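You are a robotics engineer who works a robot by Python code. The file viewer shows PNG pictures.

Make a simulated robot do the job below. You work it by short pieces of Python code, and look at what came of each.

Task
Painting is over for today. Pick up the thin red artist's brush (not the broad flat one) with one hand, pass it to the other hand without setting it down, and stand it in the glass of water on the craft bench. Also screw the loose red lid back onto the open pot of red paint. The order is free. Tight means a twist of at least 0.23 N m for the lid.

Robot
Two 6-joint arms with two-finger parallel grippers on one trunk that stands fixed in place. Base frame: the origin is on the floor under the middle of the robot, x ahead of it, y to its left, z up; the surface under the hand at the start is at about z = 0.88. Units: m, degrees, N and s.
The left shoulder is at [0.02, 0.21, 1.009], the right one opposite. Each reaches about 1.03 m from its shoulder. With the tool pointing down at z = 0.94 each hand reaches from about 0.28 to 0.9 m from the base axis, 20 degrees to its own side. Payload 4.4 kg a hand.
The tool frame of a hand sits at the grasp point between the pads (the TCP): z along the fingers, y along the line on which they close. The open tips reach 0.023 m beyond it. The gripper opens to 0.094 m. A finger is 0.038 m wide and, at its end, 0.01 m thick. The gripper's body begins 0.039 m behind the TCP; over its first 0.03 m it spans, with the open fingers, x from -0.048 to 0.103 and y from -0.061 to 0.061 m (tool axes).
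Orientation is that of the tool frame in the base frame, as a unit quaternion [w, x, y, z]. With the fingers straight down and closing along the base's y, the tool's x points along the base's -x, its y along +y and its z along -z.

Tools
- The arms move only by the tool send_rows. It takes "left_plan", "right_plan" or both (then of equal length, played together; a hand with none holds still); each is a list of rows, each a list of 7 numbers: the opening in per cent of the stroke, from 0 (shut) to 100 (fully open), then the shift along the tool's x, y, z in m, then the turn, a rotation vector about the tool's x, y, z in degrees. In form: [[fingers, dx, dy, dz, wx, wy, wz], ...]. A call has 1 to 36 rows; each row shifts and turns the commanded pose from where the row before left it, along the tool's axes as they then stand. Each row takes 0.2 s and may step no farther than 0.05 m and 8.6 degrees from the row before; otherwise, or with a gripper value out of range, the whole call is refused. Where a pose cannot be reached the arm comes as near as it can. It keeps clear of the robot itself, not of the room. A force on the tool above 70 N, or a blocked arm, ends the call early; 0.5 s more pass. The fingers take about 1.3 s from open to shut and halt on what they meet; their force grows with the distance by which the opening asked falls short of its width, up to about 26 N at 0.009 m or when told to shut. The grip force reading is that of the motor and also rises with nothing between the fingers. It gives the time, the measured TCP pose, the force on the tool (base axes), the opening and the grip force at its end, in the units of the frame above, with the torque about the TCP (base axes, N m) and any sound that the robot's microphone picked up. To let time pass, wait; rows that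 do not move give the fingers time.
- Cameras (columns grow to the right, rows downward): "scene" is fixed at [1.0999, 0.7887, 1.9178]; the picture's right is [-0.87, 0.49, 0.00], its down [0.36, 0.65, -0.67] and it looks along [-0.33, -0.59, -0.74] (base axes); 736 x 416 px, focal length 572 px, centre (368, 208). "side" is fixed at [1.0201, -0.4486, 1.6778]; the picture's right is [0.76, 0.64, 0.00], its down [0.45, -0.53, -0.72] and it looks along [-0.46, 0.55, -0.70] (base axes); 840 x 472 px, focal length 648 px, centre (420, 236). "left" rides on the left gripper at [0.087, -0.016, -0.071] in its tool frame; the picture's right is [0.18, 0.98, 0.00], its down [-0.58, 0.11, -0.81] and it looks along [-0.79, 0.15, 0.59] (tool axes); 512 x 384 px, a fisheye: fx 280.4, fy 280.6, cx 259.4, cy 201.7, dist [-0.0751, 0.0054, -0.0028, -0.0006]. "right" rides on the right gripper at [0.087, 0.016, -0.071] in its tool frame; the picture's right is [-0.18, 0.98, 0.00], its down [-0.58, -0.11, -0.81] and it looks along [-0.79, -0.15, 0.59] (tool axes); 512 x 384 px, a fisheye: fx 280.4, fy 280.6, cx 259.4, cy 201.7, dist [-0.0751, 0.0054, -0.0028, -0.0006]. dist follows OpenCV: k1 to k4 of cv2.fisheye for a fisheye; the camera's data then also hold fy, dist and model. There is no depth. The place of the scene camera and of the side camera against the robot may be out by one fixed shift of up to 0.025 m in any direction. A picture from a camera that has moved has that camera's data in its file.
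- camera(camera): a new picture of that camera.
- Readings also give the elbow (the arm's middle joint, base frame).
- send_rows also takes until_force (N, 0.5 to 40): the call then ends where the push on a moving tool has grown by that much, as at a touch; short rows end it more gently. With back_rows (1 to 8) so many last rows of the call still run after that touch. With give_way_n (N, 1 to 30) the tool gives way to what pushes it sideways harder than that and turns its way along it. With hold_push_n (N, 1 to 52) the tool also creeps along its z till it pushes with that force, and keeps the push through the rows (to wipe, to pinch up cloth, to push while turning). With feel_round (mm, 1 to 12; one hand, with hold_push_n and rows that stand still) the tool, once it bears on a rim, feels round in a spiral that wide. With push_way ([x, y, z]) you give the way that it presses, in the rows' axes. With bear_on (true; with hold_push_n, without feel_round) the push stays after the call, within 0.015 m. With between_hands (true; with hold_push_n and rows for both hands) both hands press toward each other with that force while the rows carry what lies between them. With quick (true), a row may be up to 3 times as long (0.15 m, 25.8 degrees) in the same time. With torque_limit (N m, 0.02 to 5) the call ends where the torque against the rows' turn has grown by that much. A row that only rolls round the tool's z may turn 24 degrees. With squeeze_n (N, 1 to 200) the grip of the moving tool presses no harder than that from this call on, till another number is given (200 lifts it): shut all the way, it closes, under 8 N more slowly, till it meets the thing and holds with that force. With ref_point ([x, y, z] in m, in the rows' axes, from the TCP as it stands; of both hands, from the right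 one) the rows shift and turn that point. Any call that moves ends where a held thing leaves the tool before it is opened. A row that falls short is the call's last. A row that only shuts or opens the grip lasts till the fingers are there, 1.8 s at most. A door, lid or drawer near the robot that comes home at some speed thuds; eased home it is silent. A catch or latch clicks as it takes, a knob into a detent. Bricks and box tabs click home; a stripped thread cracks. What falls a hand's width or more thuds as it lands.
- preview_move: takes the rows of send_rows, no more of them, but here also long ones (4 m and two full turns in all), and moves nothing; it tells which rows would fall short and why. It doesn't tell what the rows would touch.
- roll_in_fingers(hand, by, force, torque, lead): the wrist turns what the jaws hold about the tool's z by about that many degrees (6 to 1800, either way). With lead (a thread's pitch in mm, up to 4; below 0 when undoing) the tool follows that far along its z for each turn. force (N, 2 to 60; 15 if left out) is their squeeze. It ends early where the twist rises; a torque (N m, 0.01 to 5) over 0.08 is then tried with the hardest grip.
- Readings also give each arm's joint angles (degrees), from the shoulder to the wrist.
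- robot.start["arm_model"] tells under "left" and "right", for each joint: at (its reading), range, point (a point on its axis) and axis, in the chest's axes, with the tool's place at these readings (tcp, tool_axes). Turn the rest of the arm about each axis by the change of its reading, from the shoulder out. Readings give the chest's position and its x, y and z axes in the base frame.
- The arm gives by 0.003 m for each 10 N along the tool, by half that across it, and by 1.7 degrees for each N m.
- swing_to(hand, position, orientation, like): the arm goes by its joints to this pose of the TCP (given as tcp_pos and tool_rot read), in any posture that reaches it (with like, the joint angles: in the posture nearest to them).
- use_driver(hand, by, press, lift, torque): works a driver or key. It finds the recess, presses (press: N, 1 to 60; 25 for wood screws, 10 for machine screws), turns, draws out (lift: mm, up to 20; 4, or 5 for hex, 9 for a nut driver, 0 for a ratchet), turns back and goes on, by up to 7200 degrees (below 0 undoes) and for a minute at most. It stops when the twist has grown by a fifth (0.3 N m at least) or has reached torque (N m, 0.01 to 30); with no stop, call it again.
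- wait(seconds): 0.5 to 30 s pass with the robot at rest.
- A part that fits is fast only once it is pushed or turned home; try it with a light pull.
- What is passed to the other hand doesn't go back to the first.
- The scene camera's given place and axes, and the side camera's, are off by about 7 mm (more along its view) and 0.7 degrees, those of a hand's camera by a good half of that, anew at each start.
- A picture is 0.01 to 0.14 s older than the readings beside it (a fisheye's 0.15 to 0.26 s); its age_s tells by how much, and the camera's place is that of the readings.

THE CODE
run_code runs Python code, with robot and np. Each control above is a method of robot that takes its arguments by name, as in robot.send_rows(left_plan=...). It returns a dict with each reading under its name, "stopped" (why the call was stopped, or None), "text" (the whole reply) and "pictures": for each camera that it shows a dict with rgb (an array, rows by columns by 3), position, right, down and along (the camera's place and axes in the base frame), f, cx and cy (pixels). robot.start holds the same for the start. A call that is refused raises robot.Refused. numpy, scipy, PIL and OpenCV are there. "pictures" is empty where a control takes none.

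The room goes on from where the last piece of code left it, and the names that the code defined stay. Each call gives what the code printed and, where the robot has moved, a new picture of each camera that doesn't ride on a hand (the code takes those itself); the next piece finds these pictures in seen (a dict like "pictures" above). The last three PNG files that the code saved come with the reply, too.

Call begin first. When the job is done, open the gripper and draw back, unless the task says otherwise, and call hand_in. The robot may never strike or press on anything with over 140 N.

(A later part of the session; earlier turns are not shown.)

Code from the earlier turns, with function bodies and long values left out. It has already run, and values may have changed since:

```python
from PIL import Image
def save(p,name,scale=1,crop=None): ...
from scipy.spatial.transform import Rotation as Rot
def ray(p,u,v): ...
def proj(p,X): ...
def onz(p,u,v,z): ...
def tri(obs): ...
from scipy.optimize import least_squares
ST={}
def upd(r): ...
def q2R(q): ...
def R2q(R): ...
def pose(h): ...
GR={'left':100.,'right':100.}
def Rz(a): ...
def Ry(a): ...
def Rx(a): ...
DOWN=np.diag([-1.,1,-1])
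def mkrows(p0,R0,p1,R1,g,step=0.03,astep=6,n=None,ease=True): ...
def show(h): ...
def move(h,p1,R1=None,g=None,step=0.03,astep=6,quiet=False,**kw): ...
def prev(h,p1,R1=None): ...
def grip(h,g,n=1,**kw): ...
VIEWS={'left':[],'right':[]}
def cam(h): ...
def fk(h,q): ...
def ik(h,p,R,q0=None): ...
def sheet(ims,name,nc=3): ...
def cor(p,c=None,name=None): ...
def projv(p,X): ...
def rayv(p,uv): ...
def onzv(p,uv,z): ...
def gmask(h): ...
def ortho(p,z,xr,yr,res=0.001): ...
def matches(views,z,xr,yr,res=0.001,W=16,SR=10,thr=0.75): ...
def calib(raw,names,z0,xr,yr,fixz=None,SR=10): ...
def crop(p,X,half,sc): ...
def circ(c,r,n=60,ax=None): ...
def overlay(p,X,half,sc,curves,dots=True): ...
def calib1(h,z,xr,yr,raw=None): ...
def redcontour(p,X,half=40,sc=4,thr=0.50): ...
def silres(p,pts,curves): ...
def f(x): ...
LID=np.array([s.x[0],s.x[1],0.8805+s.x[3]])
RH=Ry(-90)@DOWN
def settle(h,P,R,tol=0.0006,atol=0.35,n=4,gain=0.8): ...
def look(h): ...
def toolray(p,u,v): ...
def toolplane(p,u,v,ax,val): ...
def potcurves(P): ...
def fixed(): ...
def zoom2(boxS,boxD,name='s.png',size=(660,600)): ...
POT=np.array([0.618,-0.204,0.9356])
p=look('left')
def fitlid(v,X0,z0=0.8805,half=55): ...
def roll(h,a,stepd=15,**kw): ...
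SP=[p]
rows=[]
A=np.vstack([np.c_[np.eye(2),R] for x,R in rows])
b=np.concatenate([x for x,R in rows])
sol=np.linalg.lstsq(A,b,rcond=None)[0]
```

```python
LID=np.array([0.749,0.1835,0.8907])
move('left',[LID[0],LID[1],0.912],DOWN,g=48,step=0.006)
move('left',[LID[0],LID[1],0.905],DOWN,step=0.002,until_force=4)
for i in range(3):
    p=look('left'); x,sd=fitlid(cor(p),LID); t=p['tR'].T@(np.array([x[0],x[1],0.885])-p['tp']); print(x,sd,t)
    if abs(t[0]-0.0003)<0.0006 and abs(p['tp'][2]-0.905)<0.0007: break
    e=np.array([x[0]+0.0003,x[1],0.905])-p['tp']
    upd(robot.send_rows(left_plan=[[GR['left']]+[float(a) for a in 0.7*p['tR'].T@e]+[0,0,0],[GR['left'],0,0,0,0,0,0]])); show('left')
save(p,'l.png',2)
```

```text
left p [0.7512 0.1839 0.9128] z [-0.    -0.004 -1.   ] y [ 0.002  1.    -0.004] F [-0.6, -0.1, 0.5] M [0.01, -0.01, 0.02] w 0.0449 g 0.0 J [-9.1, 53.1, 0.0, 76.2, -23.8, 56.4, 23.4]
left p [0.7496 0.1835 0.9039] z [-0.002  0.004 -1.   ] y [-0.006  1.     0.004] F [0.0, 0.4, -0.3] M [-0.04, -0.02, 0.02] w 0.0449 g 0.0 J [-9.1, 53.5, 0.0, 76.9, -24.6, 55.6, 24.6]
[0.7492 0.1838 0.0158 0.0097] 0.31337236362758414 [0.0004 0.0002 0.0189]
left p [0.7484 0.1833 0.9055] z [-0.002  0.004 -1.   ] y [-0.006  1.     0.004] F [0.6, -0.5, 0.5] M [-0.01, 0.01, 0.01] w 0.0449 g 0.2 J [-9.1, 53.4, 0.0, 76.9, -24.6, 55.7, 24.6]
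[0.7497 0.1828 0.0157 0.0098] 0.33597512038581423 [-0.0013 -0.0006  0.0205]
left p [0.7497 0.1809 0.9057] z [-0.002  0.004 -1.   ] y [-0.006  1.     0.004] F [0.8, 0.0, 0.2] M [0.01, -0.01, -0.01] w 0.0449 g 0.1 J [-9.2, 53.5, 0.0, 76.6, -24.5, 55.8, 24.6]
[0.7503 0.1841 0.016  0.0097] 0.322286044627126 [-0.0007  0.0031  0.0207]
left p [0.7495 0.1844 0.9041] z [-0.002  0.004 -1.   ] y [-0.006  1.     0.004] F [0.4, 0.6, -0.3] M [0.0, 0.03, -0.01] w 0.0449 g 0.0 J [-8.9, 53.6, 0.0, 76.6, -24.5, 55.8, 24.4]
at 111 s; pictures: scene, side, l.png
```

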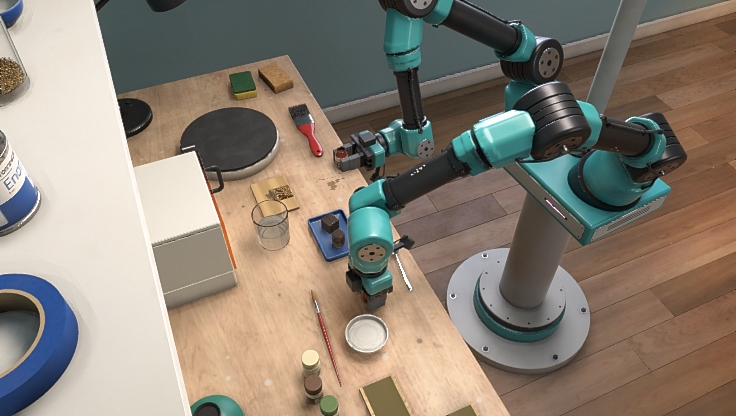

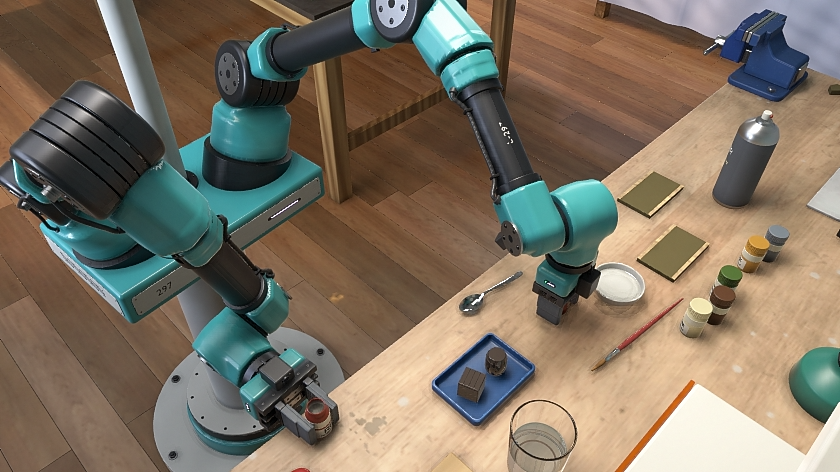

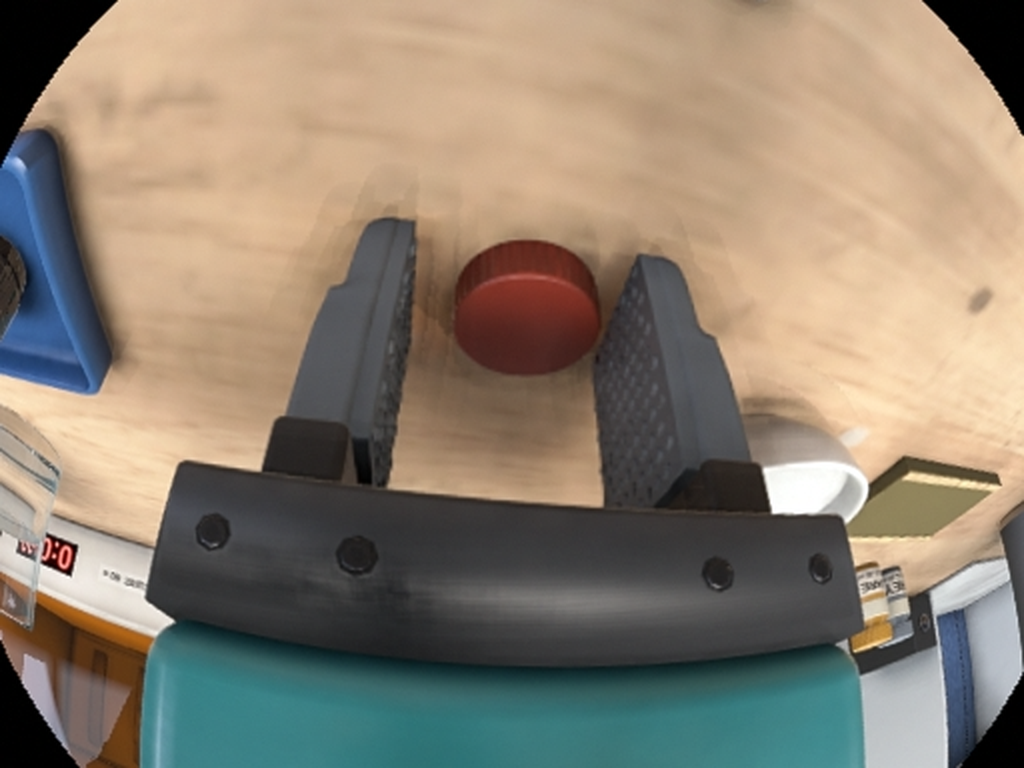

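```python
p=look('left'); x,sd=fitlid(cor(p),LID); t=p['tR'].T@(np.array([x[0],x[1],0.885])-p['tp']); print(x,sd,t)
grip('left',0,n=3,squeeze_n=12)
grip('left',0,n=3,squeeze_n=200)
pg=look('left'); x,sd=fitlid(cor(pg),LID); t=pg['tR'].T@(np.array([x[0],x[1],0.8805])-pg['tp']); print(x,sd,t); LT=t
p0,R0=pose('left')
move('left',p0+[0,0,0.02],R0,step=0.006)
move('left',p0+[0,0,0.09],DOWN,step=0.02)
p=look('left')
def lidcurves(p,LT):
    c=p['tp']+p['tR']@LT; return [circ(c,0.0157,30,p['tR']),circ(c-p['tR'][:,2]*0.0102,0.0157,30,p['tR'])]
sheet([overlay(cor(v),v['tp']+v['tR']@LT,70,5,lidcurves(v,LT)) for v in (pg,p)],'s.png',2)
```

```text
[0.7499 0.1839 0.016  0.0097] 0.3112470141374975 [-0.0004 -0.0006  0.0191]
left p [0.7494 0.1844 0.9041] z [-0.002  0.004 -1.   ] y [-0.006  1.     0.004] F [-0.1, 0.3, 0.6] M [-0.03, -0.03, 0.0] w 0.0318 g 12.2 J [-8.9, 53.6, 0.0, 76.6, -24.5, 55.8, 24.4]
left p [0.7494 0.1844 0.9041] z [-0.002  0.004 -1.   ] y [-0.006  1.     0.004] F [0.4, -0.5, 0.6] M [0.03, -0.04, 0.01] w 0.0313 g 25.1 J [-8.9, 53.6, 0.0, 76.6, -24.5, 55.8, 24.4]
[0.7492 0.1825 0.0157 0.0104] 0.24553347431659978 [ 0.0001 -0.002   0.0236]
left p [0.7503 0.1834 0.9266] z [-0.002  0.004 -1.   ] y [-0.006  1.     0.004] F [-0.9, 0.9, -0.7] M [0.0, 0.02, -0.02] w 0.0313 g 25.3 J [-9.5, 52.5, 0.0, 75.7, -23.9, 57.8, 23.9]
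left p [0.7493 0.1831 0.9925] z [ 0.     0.008 -1.   ] y [0.004 1.    0.008] F [0.6, -0.6, -0.2] M [0.03, 0.01, 0.0] w 0.0313 g 25.7 J [-11.4, 48.9, 0.0, 72.4, -22.1, 64.7, 21.9]
at 116 s; pictures: scene, side, s.png
```

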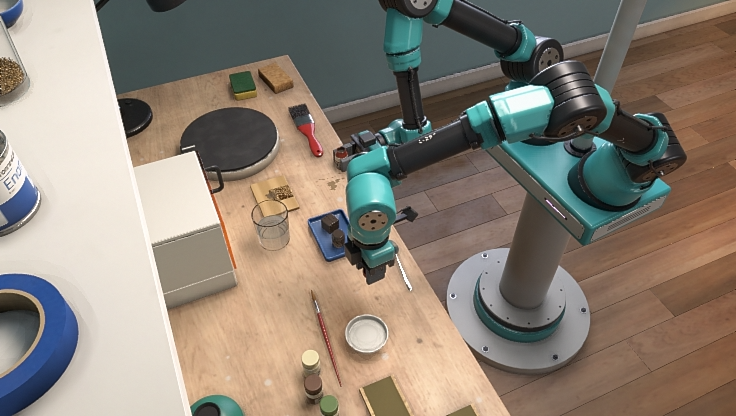

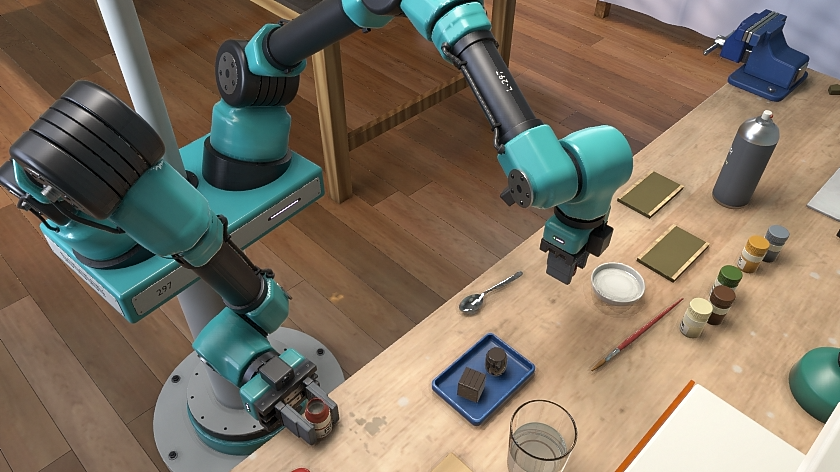

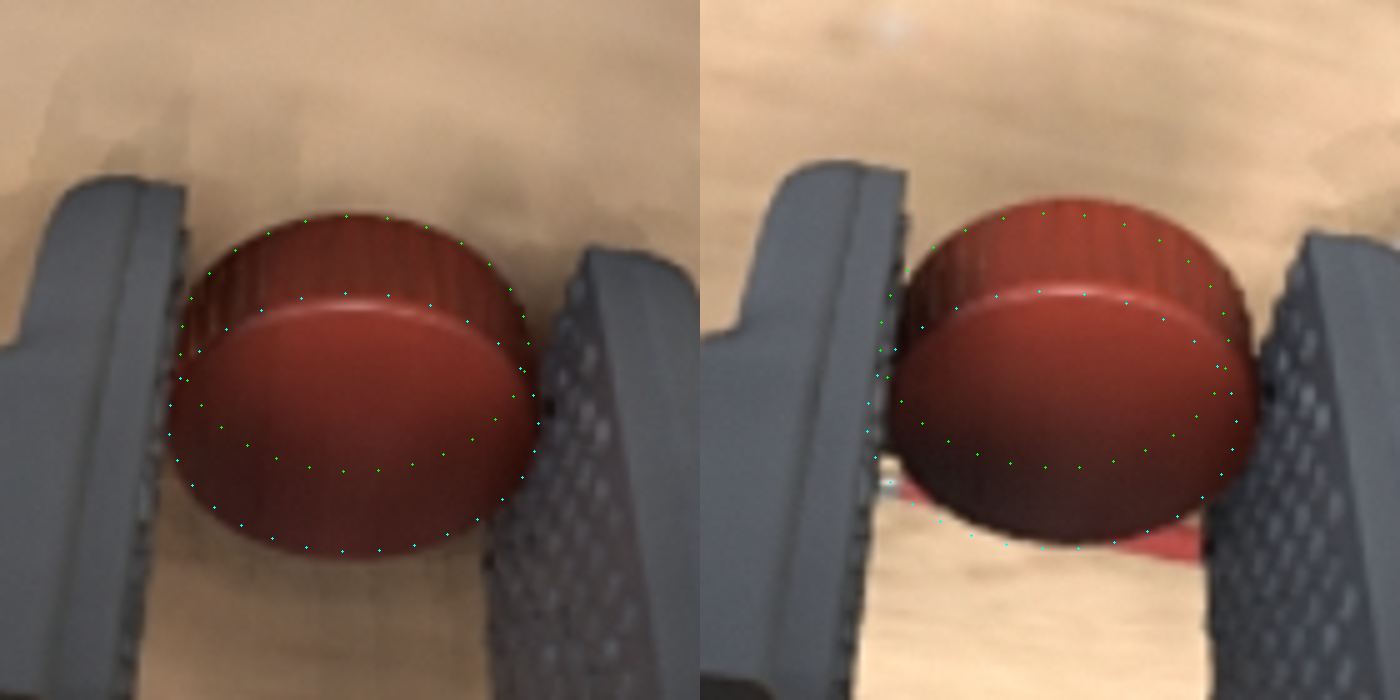

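```python
for v in VIEWS['left']+SP+[pg,p]:
    A=np.array([v['right'],v['down'],v['along']]).T
    B=v['tR'].T@A
    if v is VIEWS['left'][0]: B0=B
    print(v['tR'].T@(v['position']-v['tp']),np.degrees(Rot.from_matrix(B@B0.T).as_rotvec()))
print(fk('left',ST['left_joint angles'])[0],pose('left')[0])
```

```text
[ 0.0858 -0.0172 -0.0713] [ 0. -0.  0.]
[ 0.0877 -0.0183 -0.0711] [ 0.0696 -0.025   0.0539]
[ 0.0867 -0.0173 -0.0734] [-0.001  -0.0589  0.0778]
[ 0.0879 -0.0175 -0.0713] [ 0.0273 -0.167   0.1098]
[ 0.0897 -0.0155 -0.0731] [ 0.1204 -0.2546  0.0224]
[ 0.0871 -0.0183 -0.0706] [ 0.1334 -0.2579 -0.1369]
[ 0.0858 -0.0171 -0.0717] [ 0.08   -0.3613  0.0381]
[ 0.0858 -0.0154 -0.0716] [ 0.1048 -0.1817  0.0326]
[ 0.0847 -0.0166 -0.0724] [-0.0378 -0.1522  0.004 ]
[ 0.088  -0.0174 -0.0715] [-0.0962 -0.1481  0.0255]
[ 0.0853 -0.017  -0.0716] [-0.0204 -0.0877  0.0238]
[ 0.0855 -0.0161 -0.0716] [-0.0031 -0.1534  0.0348]
[ 0.0886 -0.0165 -0.0741] [ 0.0089 -0.051  -0.0395]
[ 0.0881 -0.0153 -0.0732] [ 0.0099 -0.2044  0.0986]
[ 0.0869 -0.0186 -0.0736] [-0.1176 -0.1817  0.0583]
[ 0.0865 -0.0188 -0.0729] [-0.1082 -0.1801 -0.1576]
[ 0.0873 -0.0164 -0.0719] [ 0.2645 -0.206  -0.1116]
[0.7483 0.184  0.9922] [0.7493 0.1831 0.9925]
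at 116 s; pictures: none, as the robot has not moved
```

```python
TC={}
for h,vs in (('left',VIEWS['left']+SP+[pg,p]),('right',VIEWS['right'])):
    pos=np.mean([v['tR'].T@(v['position']-v['tp']) for v in vs],0)
    B=Rot.from_matrix([v['tR'].T@np.array([v['right'],v['down'],v['along']]).T for v in vs]).mean().as_matrix()
    TC[h]=(pos,B); print(h,pos)
def intool(v):
    q=dict(v); pos,B=TC[v['hand']]; q['position']=pos; q['right'],q['down'],q['along']=B.T
    return cor(q)
def atpose(v,P,R):
    q=intool(v); q['position']=P+R@q['position']
    for k in('right','down','along'): q[k]=R@q[k]
    return q
CMD={}
def sync(h):
    p0,R0=pose(h); v=look(h); pos,B=TC[h]
    Rc=np.array([v['right'],v['down'],v['along']]).T@B.T
    R=Rot.from_matrix([R0,Rc]).mean().as_matrix(); pc=v['position']-R@pos
    CMD[h]=((p0+pc)/2,R)
def go(h,p1,R1=None,g=None,step=0.03,astep=6,quiet=False,**kw):
    p0,R0=CMD[h]
    if R1 is None: R1=R0
    if g is not None: GR[h]=g
    rows=mkrows(p0,R0,np.array(p1,float),R1,GR[h],step,astep)
    CMD[h]=(np.array(p1,float),R1)
    for i in range(0,len(rows),36):
        r=upd(robot.send_rows(**{h+'_plan':rows[i:i+36]},**kw))
        if r['stopped']: print('STOPPED',r['stopped']); sync(h); break
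    ex=[l for l in r['text'].split('\n') if not l.startswith(('left_','right_','chest','time_s','left joints','right joints'))]
    if ex: print(ex)
    if not quiet: show(h); print('   err',pose(h)[0]-CMD[h][0],np.degrees(Rot.from_matrix(pose(h)[1]@CMD[h][1].T).as_rotvec()))
    return r
sync('left'); sync('right')
v=intool(p); c=redcontour(v,np.array([0,0,0.018]),half=55,thr=0.47)
go('left',[0.70,0.10,1.03],DOWN)
prev('left',[0.618,-0.204,1.01],Rz(20)@DOWN);
```

```text
left [ 0.0869 -0.017  -0.0722]
right [ 0.0859  0.0157 -0.0696]
left p [0.6992 0.1017 1.0317] z [-0.004  0.    -1.   ] y [0. 1. 0.] F [-0.5, 0.3, 0.3] M [0.0, -0.04, 0.01] w 0.0313 g 24.8 J [-19.4, 44.1, 0.0, 80.6, -20.9, 64.0, 30.1]
   err [-0.0008  0.0017  0.0017] [0.     0.2292 0.    ]
every row is in reach
at 117 s; pictures: scene, side
```

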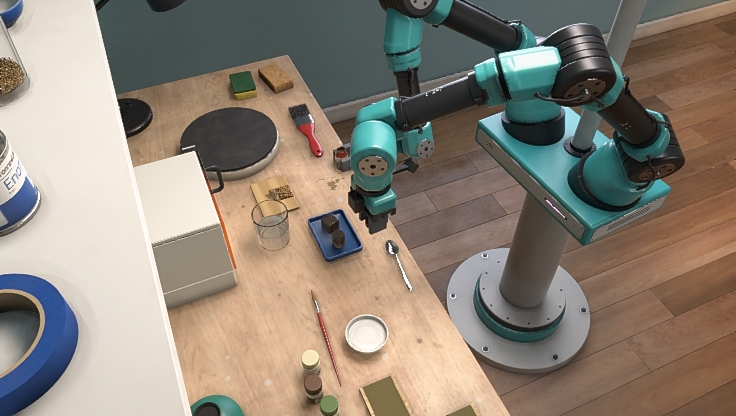

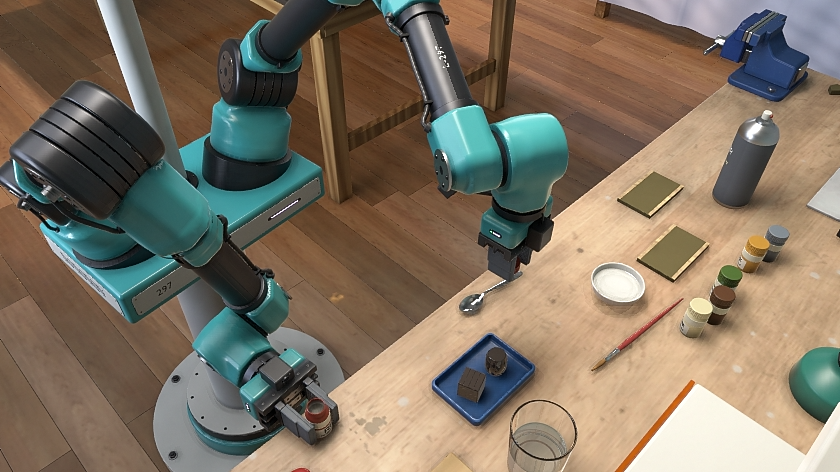

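```python
go('left',[0.64,-0.10,1.03],Rz(-30)@DOWN,step=0.025)
go('left',[0.618,-0.204,1.0],Rz(-70)@DOWN,step=0.015,until_force=8)
upd(robot.wait(seconds=0.5))
pA=look('left'); pA['cmd']=CMD['left']; save(pA,'l.png',2)
vA=atpose(pA,*CMD['left'])
LT=np.array([0.0,0.0,0.0236])
def lidc(P,R): 
    c=P+R@LT; return [circ(c,0.0157,30,R),circ(c-R[:,2]*0.0102,0.0157,30,R)]
Image.fromarray(overlay(vA,POT+[0,0,0.015],80,6,[circ(POT,0.012,30)]+lidc(*CMD['left']))).save('s.png')
```

```text
left p [ 0.6405 -0.0978  1.0323] z [-0.0015 -0.0058 -1.    ] y [ 0.4969  0.8678 -0.0058] F [0.4, -1.0, -0.9] M [-0.01, -0.04, 0.01] w 0.0313 g 24.4 J [-35.3, 50.1, 0.0, 79.0, -17.9, 63.8, 15.4]
   err [0.0005 0.0022 0.0023] [-0.3322  0.089   0.2036]
left p [ 0.6177 -0.2038  1.002 ] z [ 0.0038 -0.0051 -1.    ] y [0.9385 0.3454 0.0018] F [-0.1, 0.2, 0.3] M [-0.01, 0.03, 0.0] w 0.0313 g 25.2 J [-41.9, 58.3, 0.0, 71.8, -16.5, 64.1, -18.9]
   err [-0.0003  0.0002  0.002 ] [-0.2911 -0.2159  0.2038]
at 125 s; pictures: scene, side, l.png, s.png
```

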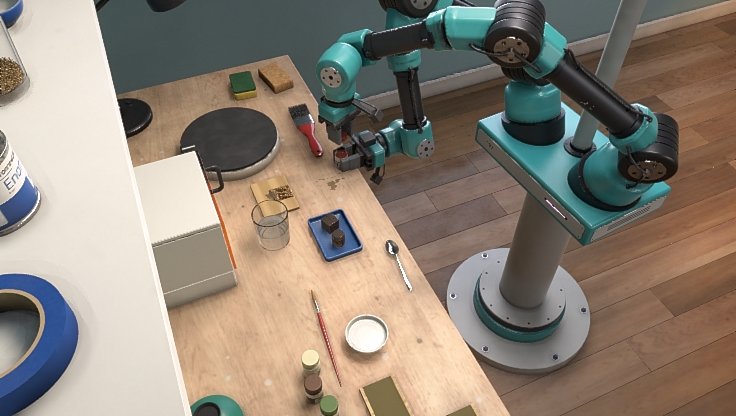

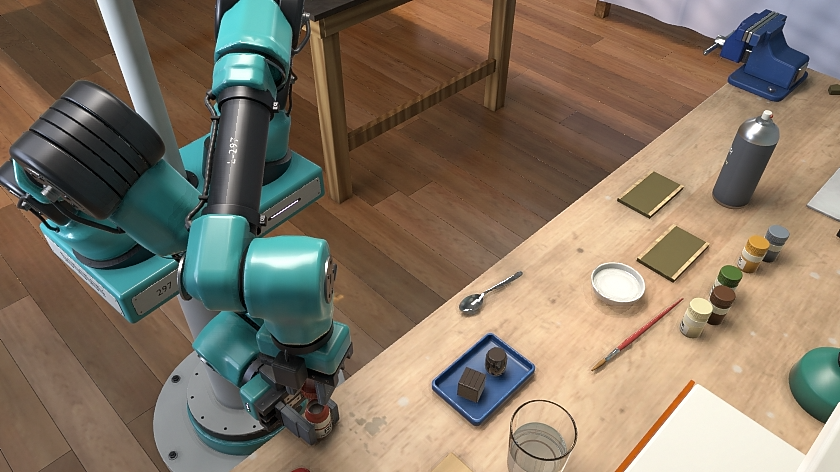

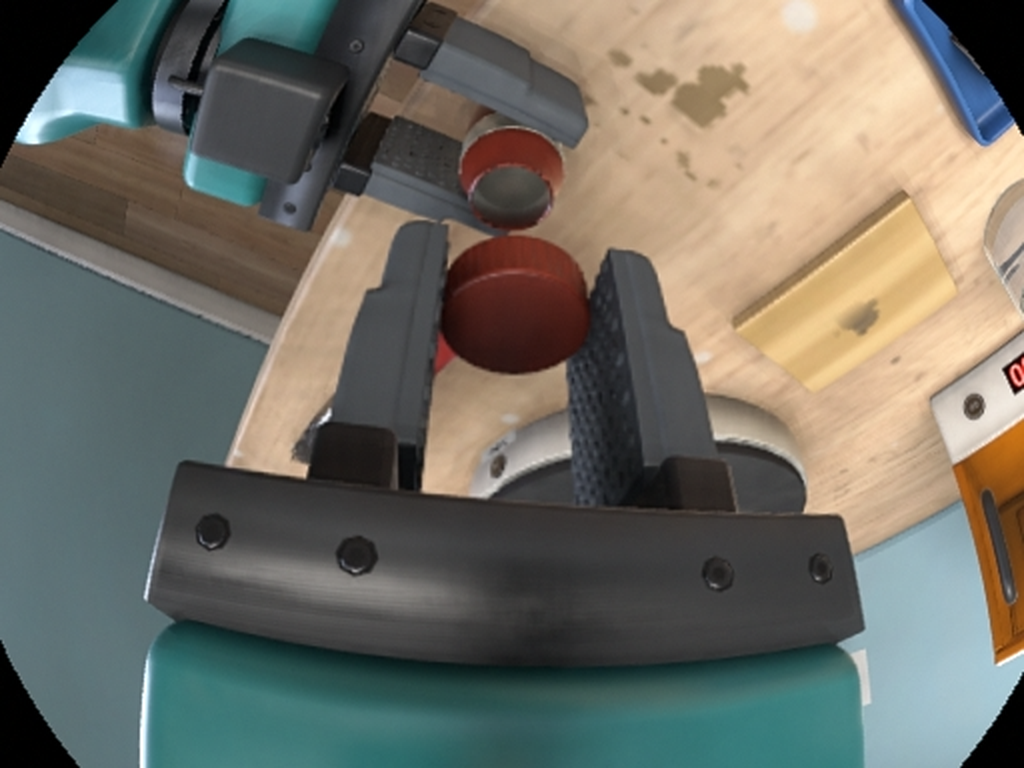

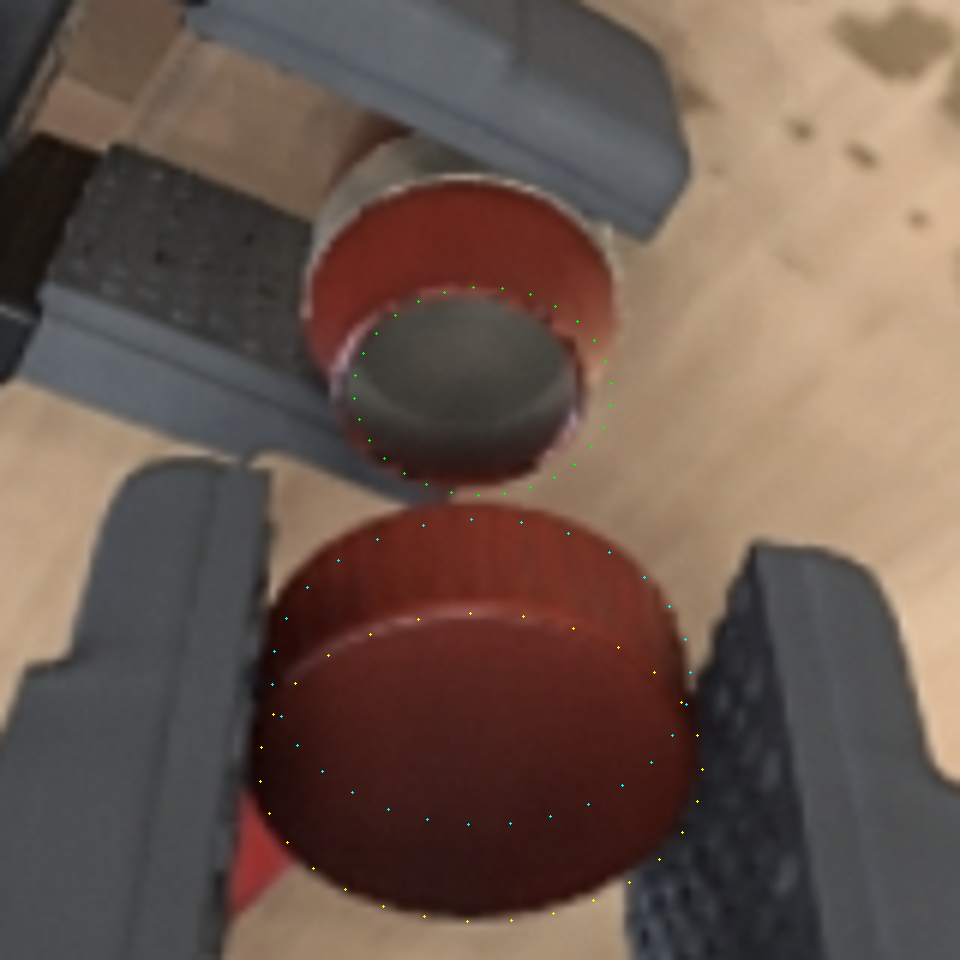

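```python
def rollto(h,a,**kw):
    r=roll(h,a,**kw); P,R=CMD[h]; CMD[h]=(P,R@Rz(a))
    if r['stopped']: print('STOPPED',r['stopped']); sync(h)
    return r
PV=[pA]
for a in (90,-180,-90):
    rollto('left',a,stepd=10); show('left'); v=look('left'); v['cmd']=CMD['left']; PV.append(v)
ims=[];OFF=[]
for v in PV:
    w=atpose(v,*v['cmd']); ims.append(overlay(w,POT,36,9,[circ(POT,0.012,30)])); OFF.append(crop(w,POT,36,9)[1])
sheet(ims,'s.png',2); print(OFF)
```

```text
left p [ 0.6203 -0.2007  1.0009] z [ 0.0003 -0.002  -1.    ] y [ 0.3426 -0.9395  0.002 ] F [-0.2, 0.6, 0.3] M [0.03, 0.02, 0.01] w 0.0313 g 24.9 J [-41.8, 58.5, 0.0, 71.4, -16.3, 64.6, -109.3]
left p [ 0.6199 -0.2011  1.0008] z [ 0.0014 -0.0079 -1.    ] y [-0.3426  0.9394 -0.0079] F [0.1, -0.4, -0.3] M [0.05, -0.03, 0.01] w 0.0313 g 25.4 J [-41.8, 58.4, 0.0, 71.6, -16.3, 64.3, 70.9]
left p [ 0.6206 -0.2006  1.0011] z [ 0.0038 -0.0051 -1.    ] y [-0.939  -0.3438 -0.0018] F [0.4, -0.4, -0.1] M [0.0, 0.03, 0.03] w 0.0313 g 25.0 J [-41.7, 58.3, 0.0, 71.6, -16.3, 64.3, 160.8]
[(223, 63), (223, 63), (223, 63), (223, 63)]
at 134 s; pictures: scene, side, s.png
```

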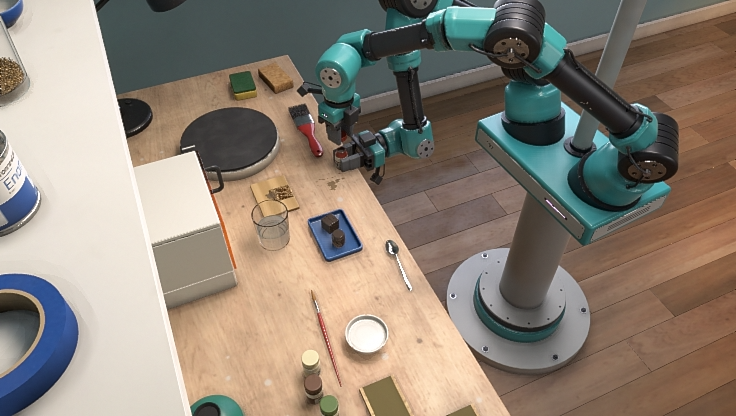

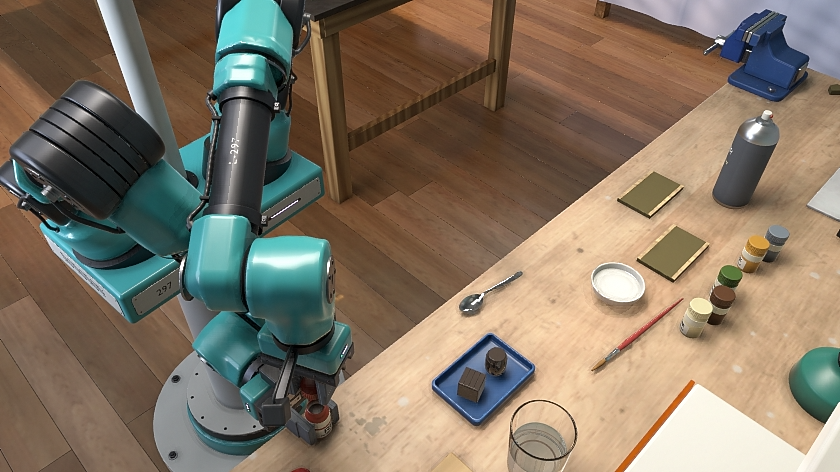

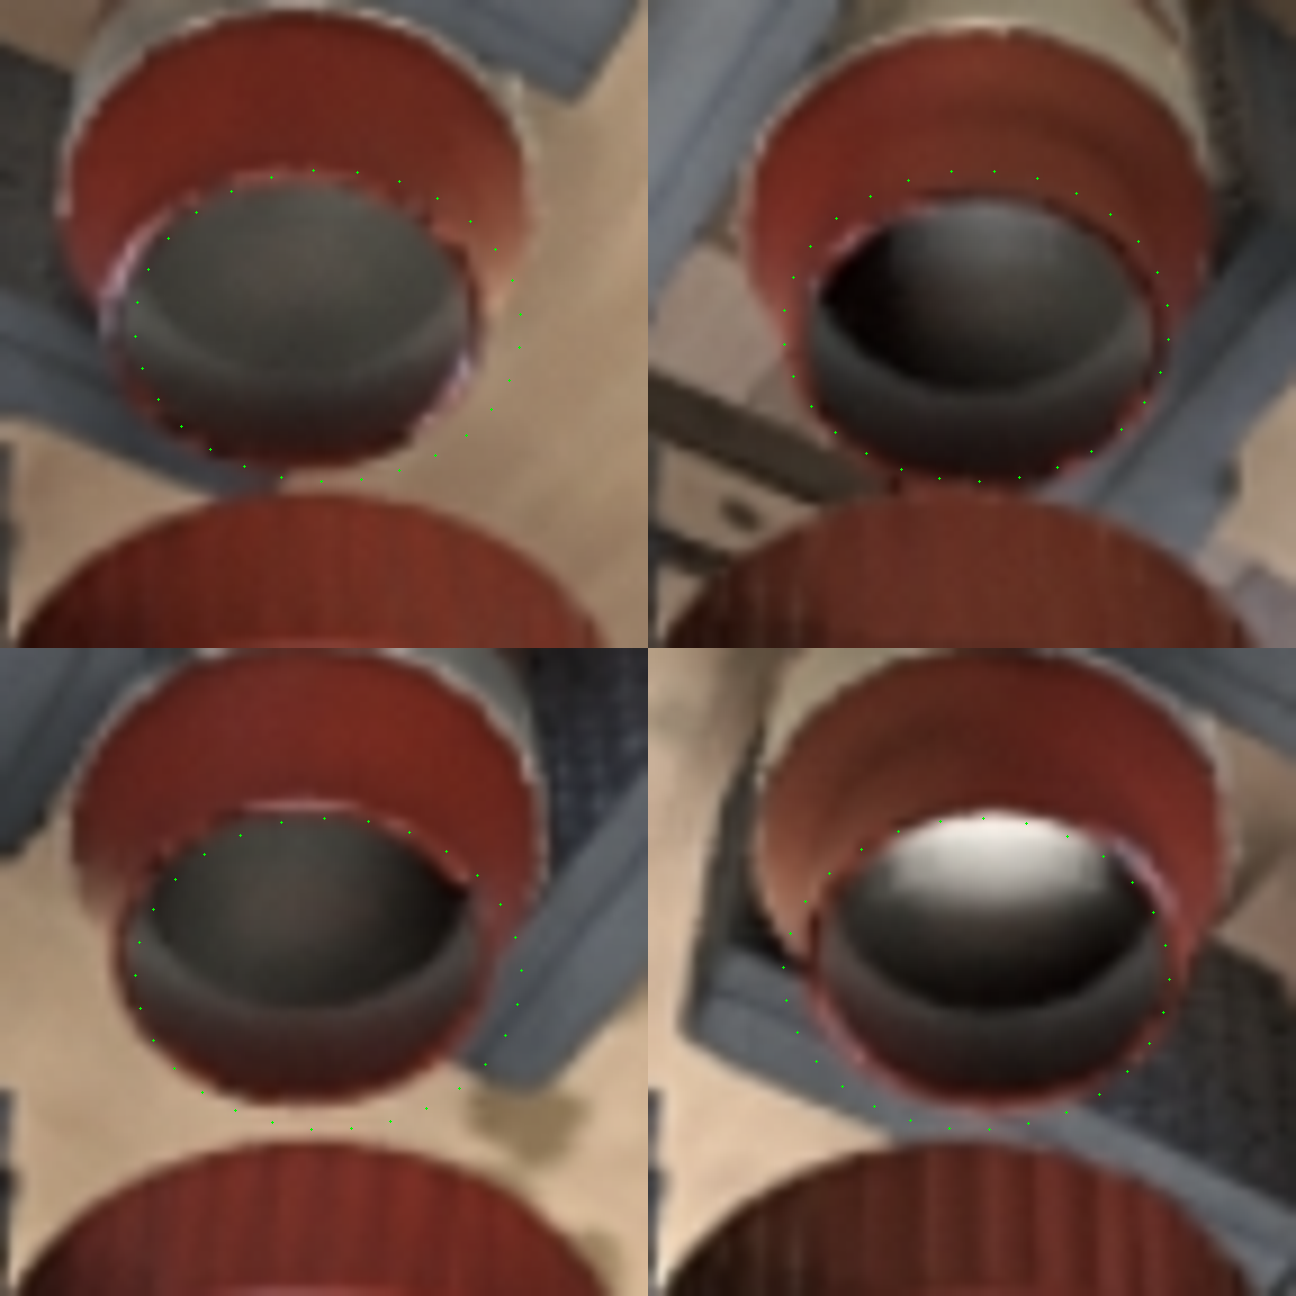

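```python
POT=np.array([0.6167,-0.2056,0.935])
go('left',[POT[0],POT[1],0.968],None,step=0.008,until_force=5)
upd(robot.wait(seconds=0.5))
v=look('left'); w=atpose(v,*CMD['left'])
Image.fromarray(overlay(w,POT+[0,0,0.005],70,7,[circ(POT,0.012,30)]+lidc(*CMD['left'])+[circ(POT-[0,0,0.0135],0.016,40)])).save('s.png')
zoom2((305,120,393,200),(255,362,365,462),'s2.png');
```

```text
['left hand out of reach, approached as far as the arm can: row 5 (row 5: the arm would meet the other arm; short by 0.006 m and 0.0 degrees)']
left p [ 0.6188 -0.201   0.9788] z [ 0.0038 -0.0051 -1.    ] y [-0.9394 -0.3427 -0.0018] F [1.1, 0.4, -0.2] M [-0.02, 0.0, -0.01] w 0.0313 g 25.6 J [-41.4, 59.3, 0.0, 73.3, -16.8, 61.6, 161.2]
   err [0.0021 0.0046 0.0108] [-0.2912 -0.216   0.0441]
at 136 s; pictures: scene, side, s.png, s2.png
```

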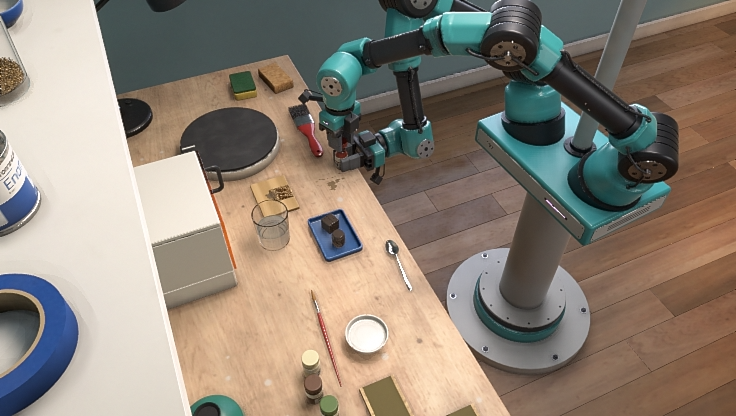

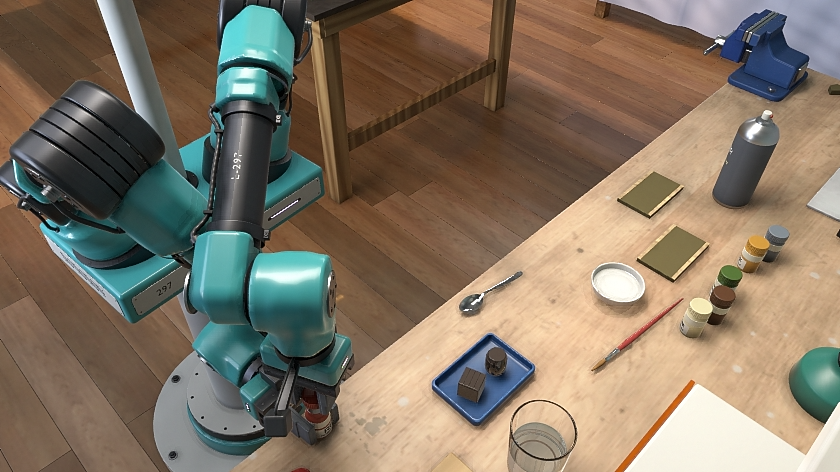

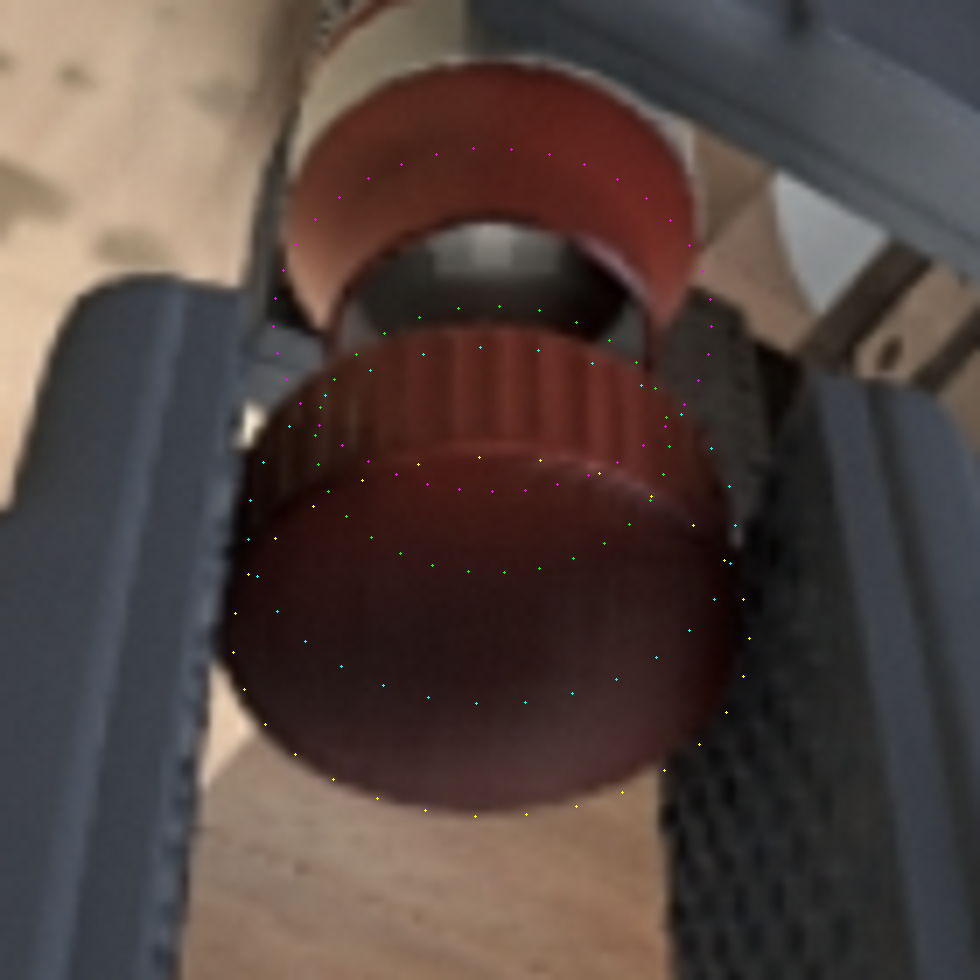

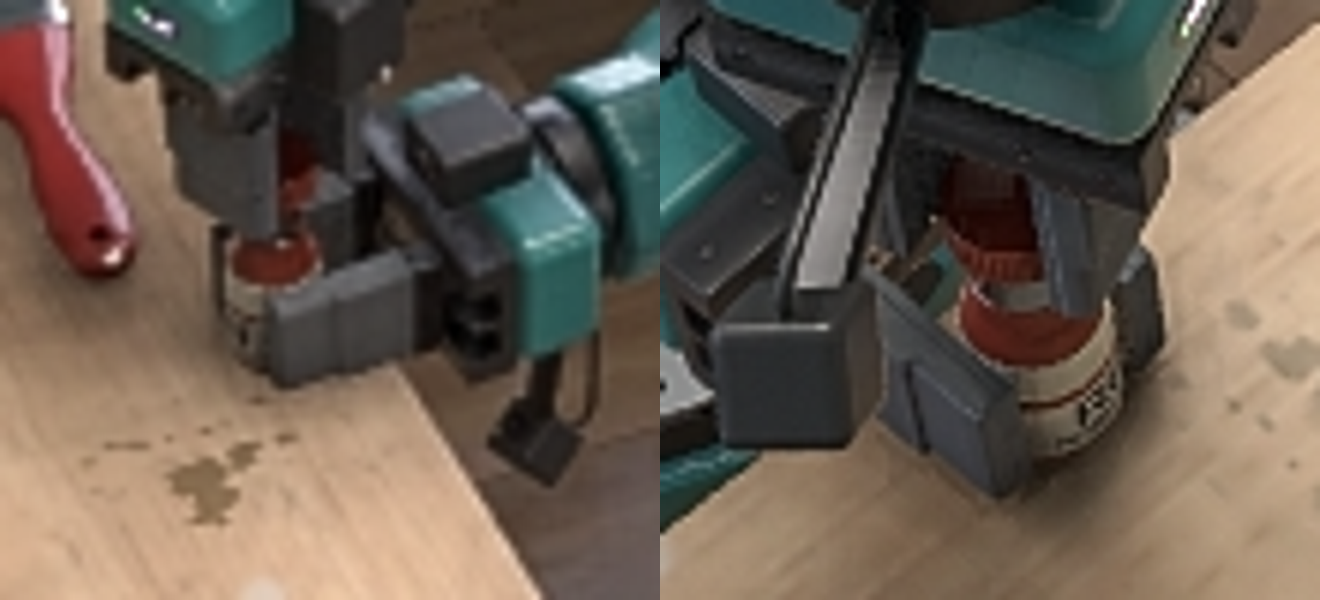

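```python
sync('left'); print(CMD['left'][0])
for h in('left','right'):
    pp,RR,pts=fk(h,ST[h+'_joint angles']); print(h,[a.round(3) for a in (pts[1],pts[3],pts[4],pts[5])])
def pv(h,P,R,n=None):
    p0,R0=CMD[h]; rows=mkrows(p0,R0,np.array(P,float),R,GR[h],0.01,15,n=n,ease=False)
    return robot.preview_move(**{h+'_plan':rows})['text']
P,R=CMD['left']
for d in ([0,0,-0.03],[0.015,0,-0.03],[0,0.015,-0.03],[0,-0.015,-0.03],[0.03,0,-0.03],[0,0.04,-0.03]):
    print(d,pv('left',P+d,R,n=1))
for a in (20,65,110,155):
    print(a,pv('left',P+[0,0,-0.03],R@Rz(a),n=1))
```

```text
[ 0.6185 -0.2031  0.9789]
left [array([0.019, 0.21 , 1.008]), array([0.336, 0.017, 1.295]), array([ 0.423, -0.072,  1.274]), array([ 0.617, -0.201,  1.156])]
right [array([ 0.019, -0.209,  1.008]), array([ 0.402, -0.267,  1.274]), array([ 0.438, -0.223,  1.162]), array([ 0.429, -0.204,  0.901])]
[0, 0, -0.03] left hand would fall short: row 1 (row 1: the arm would meet the other arm; short by 0.03 m and 0.0 degrees; another posture of the arm reaches the last pose)
[0.015, 0, -0.03] every row is in reach
[0, 0.015, -0.03] left hand would fall short: row 1 (row 1: the arm would meet the other arm; short by 0.033 m and 0.0 degrees; another posture of the arm reaches the last pose)
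[0, -0.015, -0.03] left hand would fall short: row 1 (row 1: the arm would meet the other arm; short by 0.033 m and 0.0 degrees; another posture of the arm reaches the last pose)
[0.03, 0, -0.03] every row is in reach
[0, 0.04, -0.03] every row is in reach
20 left hand would fall short: row 1 (row 1: the arm would meet the other arm; short by 0.03 m and 20.0 degrees; another posture of the arm reaches the last pose)
65 left hand would fall short: row 1 (row 1: the arm would meet the other arm; short by 0.03 m and 65.0 degrees; another posture of the arm reaches the last pose)
110 left hand would fall short: row 1 (row 1: the arm would meet the other arm; short by 0.03 m and 110.0 degrees; another posture of the arm reaches the last pose)
155 left hand would fall short: row 1 (row 1: the arm would meet the other arm; short by 0.03 m and 155.0 degrees; no clear posture reaches the last pose from here; it does with the tool turned by [-11.0, 11.0, 0.0] degrees about the base axes)
at 136 s; pictures: scene, side
```

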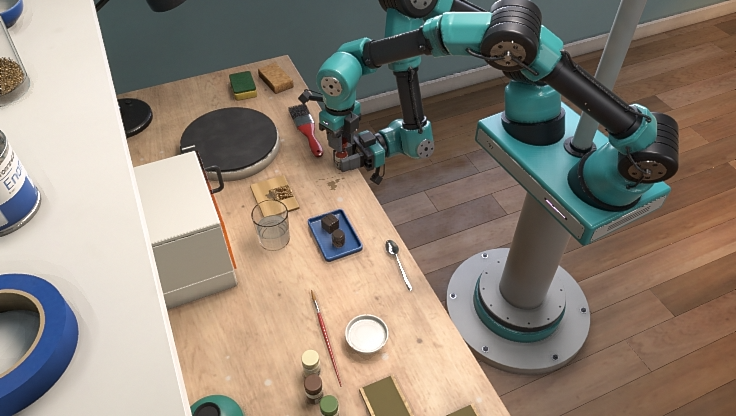

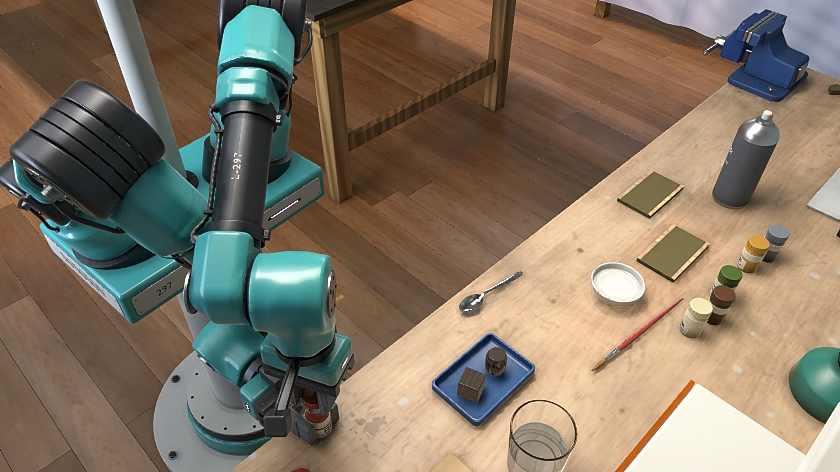

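```python
sync('right'); print(CMD['right'][0])
PR,RR=CMD['right']; PL,RL=CMD['left']
ax=np.array([0.6185,-0.2044,PR[2]])
def pv2(yaw,d,dz=-0.035,dl=np.zeros(3)):
    d=np.array(d,float)
    R1=Rz(yaw)@RR; P1=ax+d+Rz(yaw)@(PR-ax)
    rr=mkrows(PR,RR,P1,R1,0,n=3,ease=False)+[[0,0,0,0,0,0,0]]*4
    l1=PL+d+[0,0,0.03]
    ll=mkrows(PL,RL,l1,RL,0,n=3,ease=False)+mkrows(l1,RL,PL+d+dl+[0,-0.001,dz],RL,0,n=4,ease=False)
    return robot.preview_move(left_plan=ll,right_plan=rr)['text'][:170]
for yaw,d in [(0,[0,0,0]),(3,[0,0,0]),(5,[0,0,0]),(8,[0,0,0]),(12,[0,0,0]),(0,[0,0.015,0]),(0,[0,0.036,0]),(5,[0,0.015,0]),(0,[-0.01,0,0])]:
    print(yaw,d,pv2(yaw,d)); print('     margin',pv2(yaw,d,dl=np.array([-0.008,-0.008,0])))
```

```text
[ 0.6063 -0.2042  0.9005]
0 [0, 0, 0] left hand would fall short: row 5, 6, 7 (row 5: the arm would meet the other arm; short by 0.007 m and 0.0 degrees; another posture of the arm reaches the last pose)
     margin left hand would fall short: row 5, 6, 7 (row 5: the arm would meet the other arm; short by 0.015 m and 0.0 degrees; another posture of the arm reaches the last pose)
3 [0, 0, 0] left hand would fall short: row 7 (row 7: the arm would meet the other arm; short by 0.014 m and 0.0 degrees; another posture of the arm reaches the last pose)
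     margin left hand would fall short: row 5, 6, 7 (row 5: the arm would meet the other arm; short by 0.003 m and 0.0 degrees; another posture of the arm reaches the last pose)
5 [0, 0, 0] every row is in reach
     margin left hand would fall short: row 6, 7 (row 6: the arm would meet the other arm; short by 0.007 m and 0.0 degrees; another posture of the arm reaches the last pose)
8 [0, 0, 0] every row is in reach
     margin every row is in reach
12 [0, 0, 0] every row is in reach
     margin every row is in reach
0 [0, 0.015, 0] left hand would fall short: row 5, 6, 7 (row 5: the arm would meet the other arm; short by 0.009 m and 0.0 degrees; another posture of the arm reaches the last pose)
     margin left hand would fall short: row 5, 6, 7 (row 5: the arm would meet the other arm; short by 0.016 m and 0.0 degrees; another posture of the arm reaches the last pose)
0 [0, 0.036, 0] left hand would fall short: row 5, 6, 7 (row 5: the arm would meet the other arm; short by 0.012 m and 0.0 degrees; another posture of the arm reaches the last pose)
     margin left hand would fall short: row 5, 6, 7 (row 5: the arm would meet the other arm; short by 0.017 m and 0.0 degrees; another posture of the arm reaches the last pose)
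5 [0, 0.015, 0] every row is in reach
     margin left hand would fall short: row 6, 7 (row 6: the arm would meet the other arm; short by 0.012 m and 0.0 degrees; another posture of the arm reaches the last pose)
0 [-0.01, 0, 0] left hand would fall short: row 5, 6, 7 (row 5: the arm would meet the other arm; short by 0.017 m and 0.0 degrees; another posture of the arm reaches the last pose)
     margin left hand would fall short: row 4, 5, 6, 7 (row 4: the arm would meet the other arm; short by 0.006 m and 0.0 degrees; another posture of the arm reaches the last pose)
at 136 s; pictures: scene, side
```

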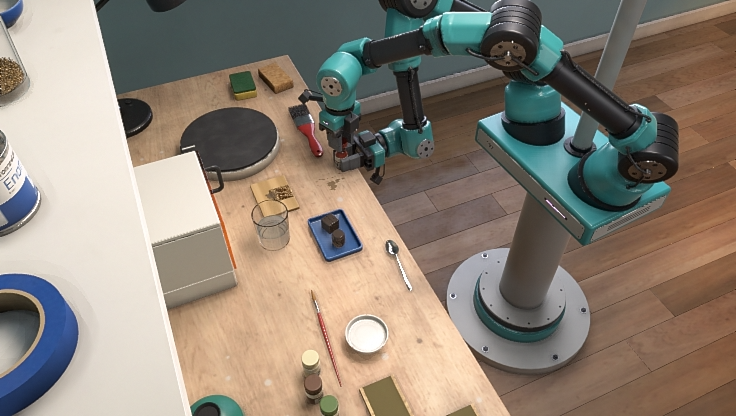

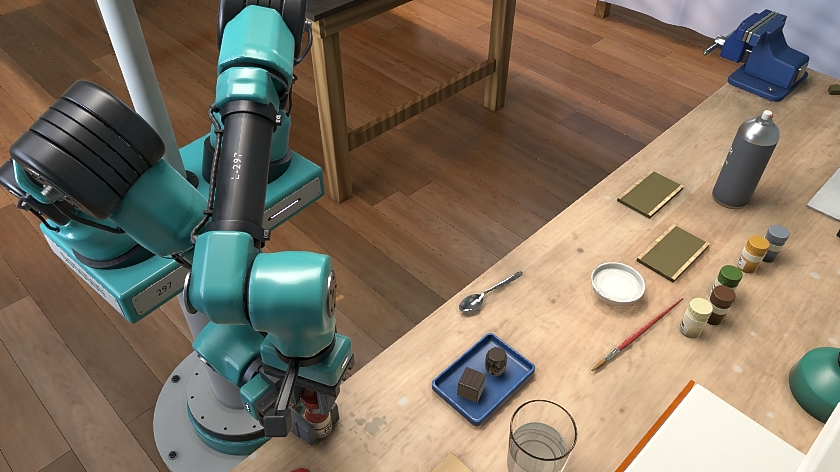

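```python
print(pv2(8,[-0.004,0,0],dl=np.array([-0.005,-0.005,0])))
go('left',[PL[0]-0.004,PL[1],1.0],Rz(110)@DOWN,step=0.01)
R1=Rz(8)@RH; P1=ax+[-0.004,0,0]+Rz(8)@(PR-ax)
go('right',PR+[0,0,0.003],RH,step=0.003)
go('right',P1+[0,0,0.003],R1,step=0.003,astep=1.5,until_force=5)
r=go('right',P1+[0,0,-0.003],R1,step=0.0008,until_force=2.5)
p=look('right'); save(p,'r.png',2)
zoom2((305,120,393,200),(255,362,365,462),'s2.png');
```

```text
every row is in reach
left p [ 0.6135 -0.204   1.0014] z [-0.0039 -0.0021 -1.    ] y [-0.94   -0.3412  0.0044] F [0.4, 0.0, 0.4] M [-0.02, 0.02, -0.01] w 0.0313 g 24.9 J [-42.1, 58.2, 0.0, 72.3, -16.1, 64.2, 161.0]
   err [-0.001  -0.0009  0.0014] [-0.122   0.2253 -0.0497]
right p [ 0.6086 -0.2036  0.9047] z [ 1.     -0.0085  0.    ] y [ 0.0085  1.     -0.0028] F [0.6, -0.1, -1.0] M [0.03, 0.02, -0.03] w 0.0312 g 26.0 J [-5.8, 49.7, 0.0, 132.0, 6.3, -91.9, -20.0]
   err [0.0023 0.0006 0.0012] [-0.1621 -0.     -0.4862]
right p [ 0.6044 -0.2038  0.9036] z [0.9908 0.1354 0.0046] y [-0.1355  0.9908  0.0054] F [0.0, -0.2, -0.2] M [0.02, 0.0, -0.02] w 0.0312 g 25.3 J [-2.4, 48.3, 0.0, 134.4, -4.9, -90.2, -19.9]
   err [0.002  0.0021 0.0001] [ 0.3403 -0.2199 -0.2155]
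STOPPED stopped in row 7 (right hand): the force on the tool changed by as much as was asked; the commanded pose now lies on the row's line, as far along as the tool got
["stopped in row 7 (right hand): the force on the tool changed by as much as was asked; the commanded pose now lies on the row's line, as far along as the tool got"]
right p [ 0.6029 -0.2059  0.9025] z [0.9908 0.1354 0.0016] y [-0.1354  0.9908  0.0027] F [0.3, -0.2, 0.6] M [-0.06, -0.01, 0.04] w 0.0312 g 25.4 J [-2.1, 48.6, 0.0, 134.4, -5.2, -90.5, -20.0]
   err [0.0004 0.0001 0.0016] [-0.0395  0.0312 -0.0505]
at 141 s; pictures: scene, side, r.png, s2.png
```

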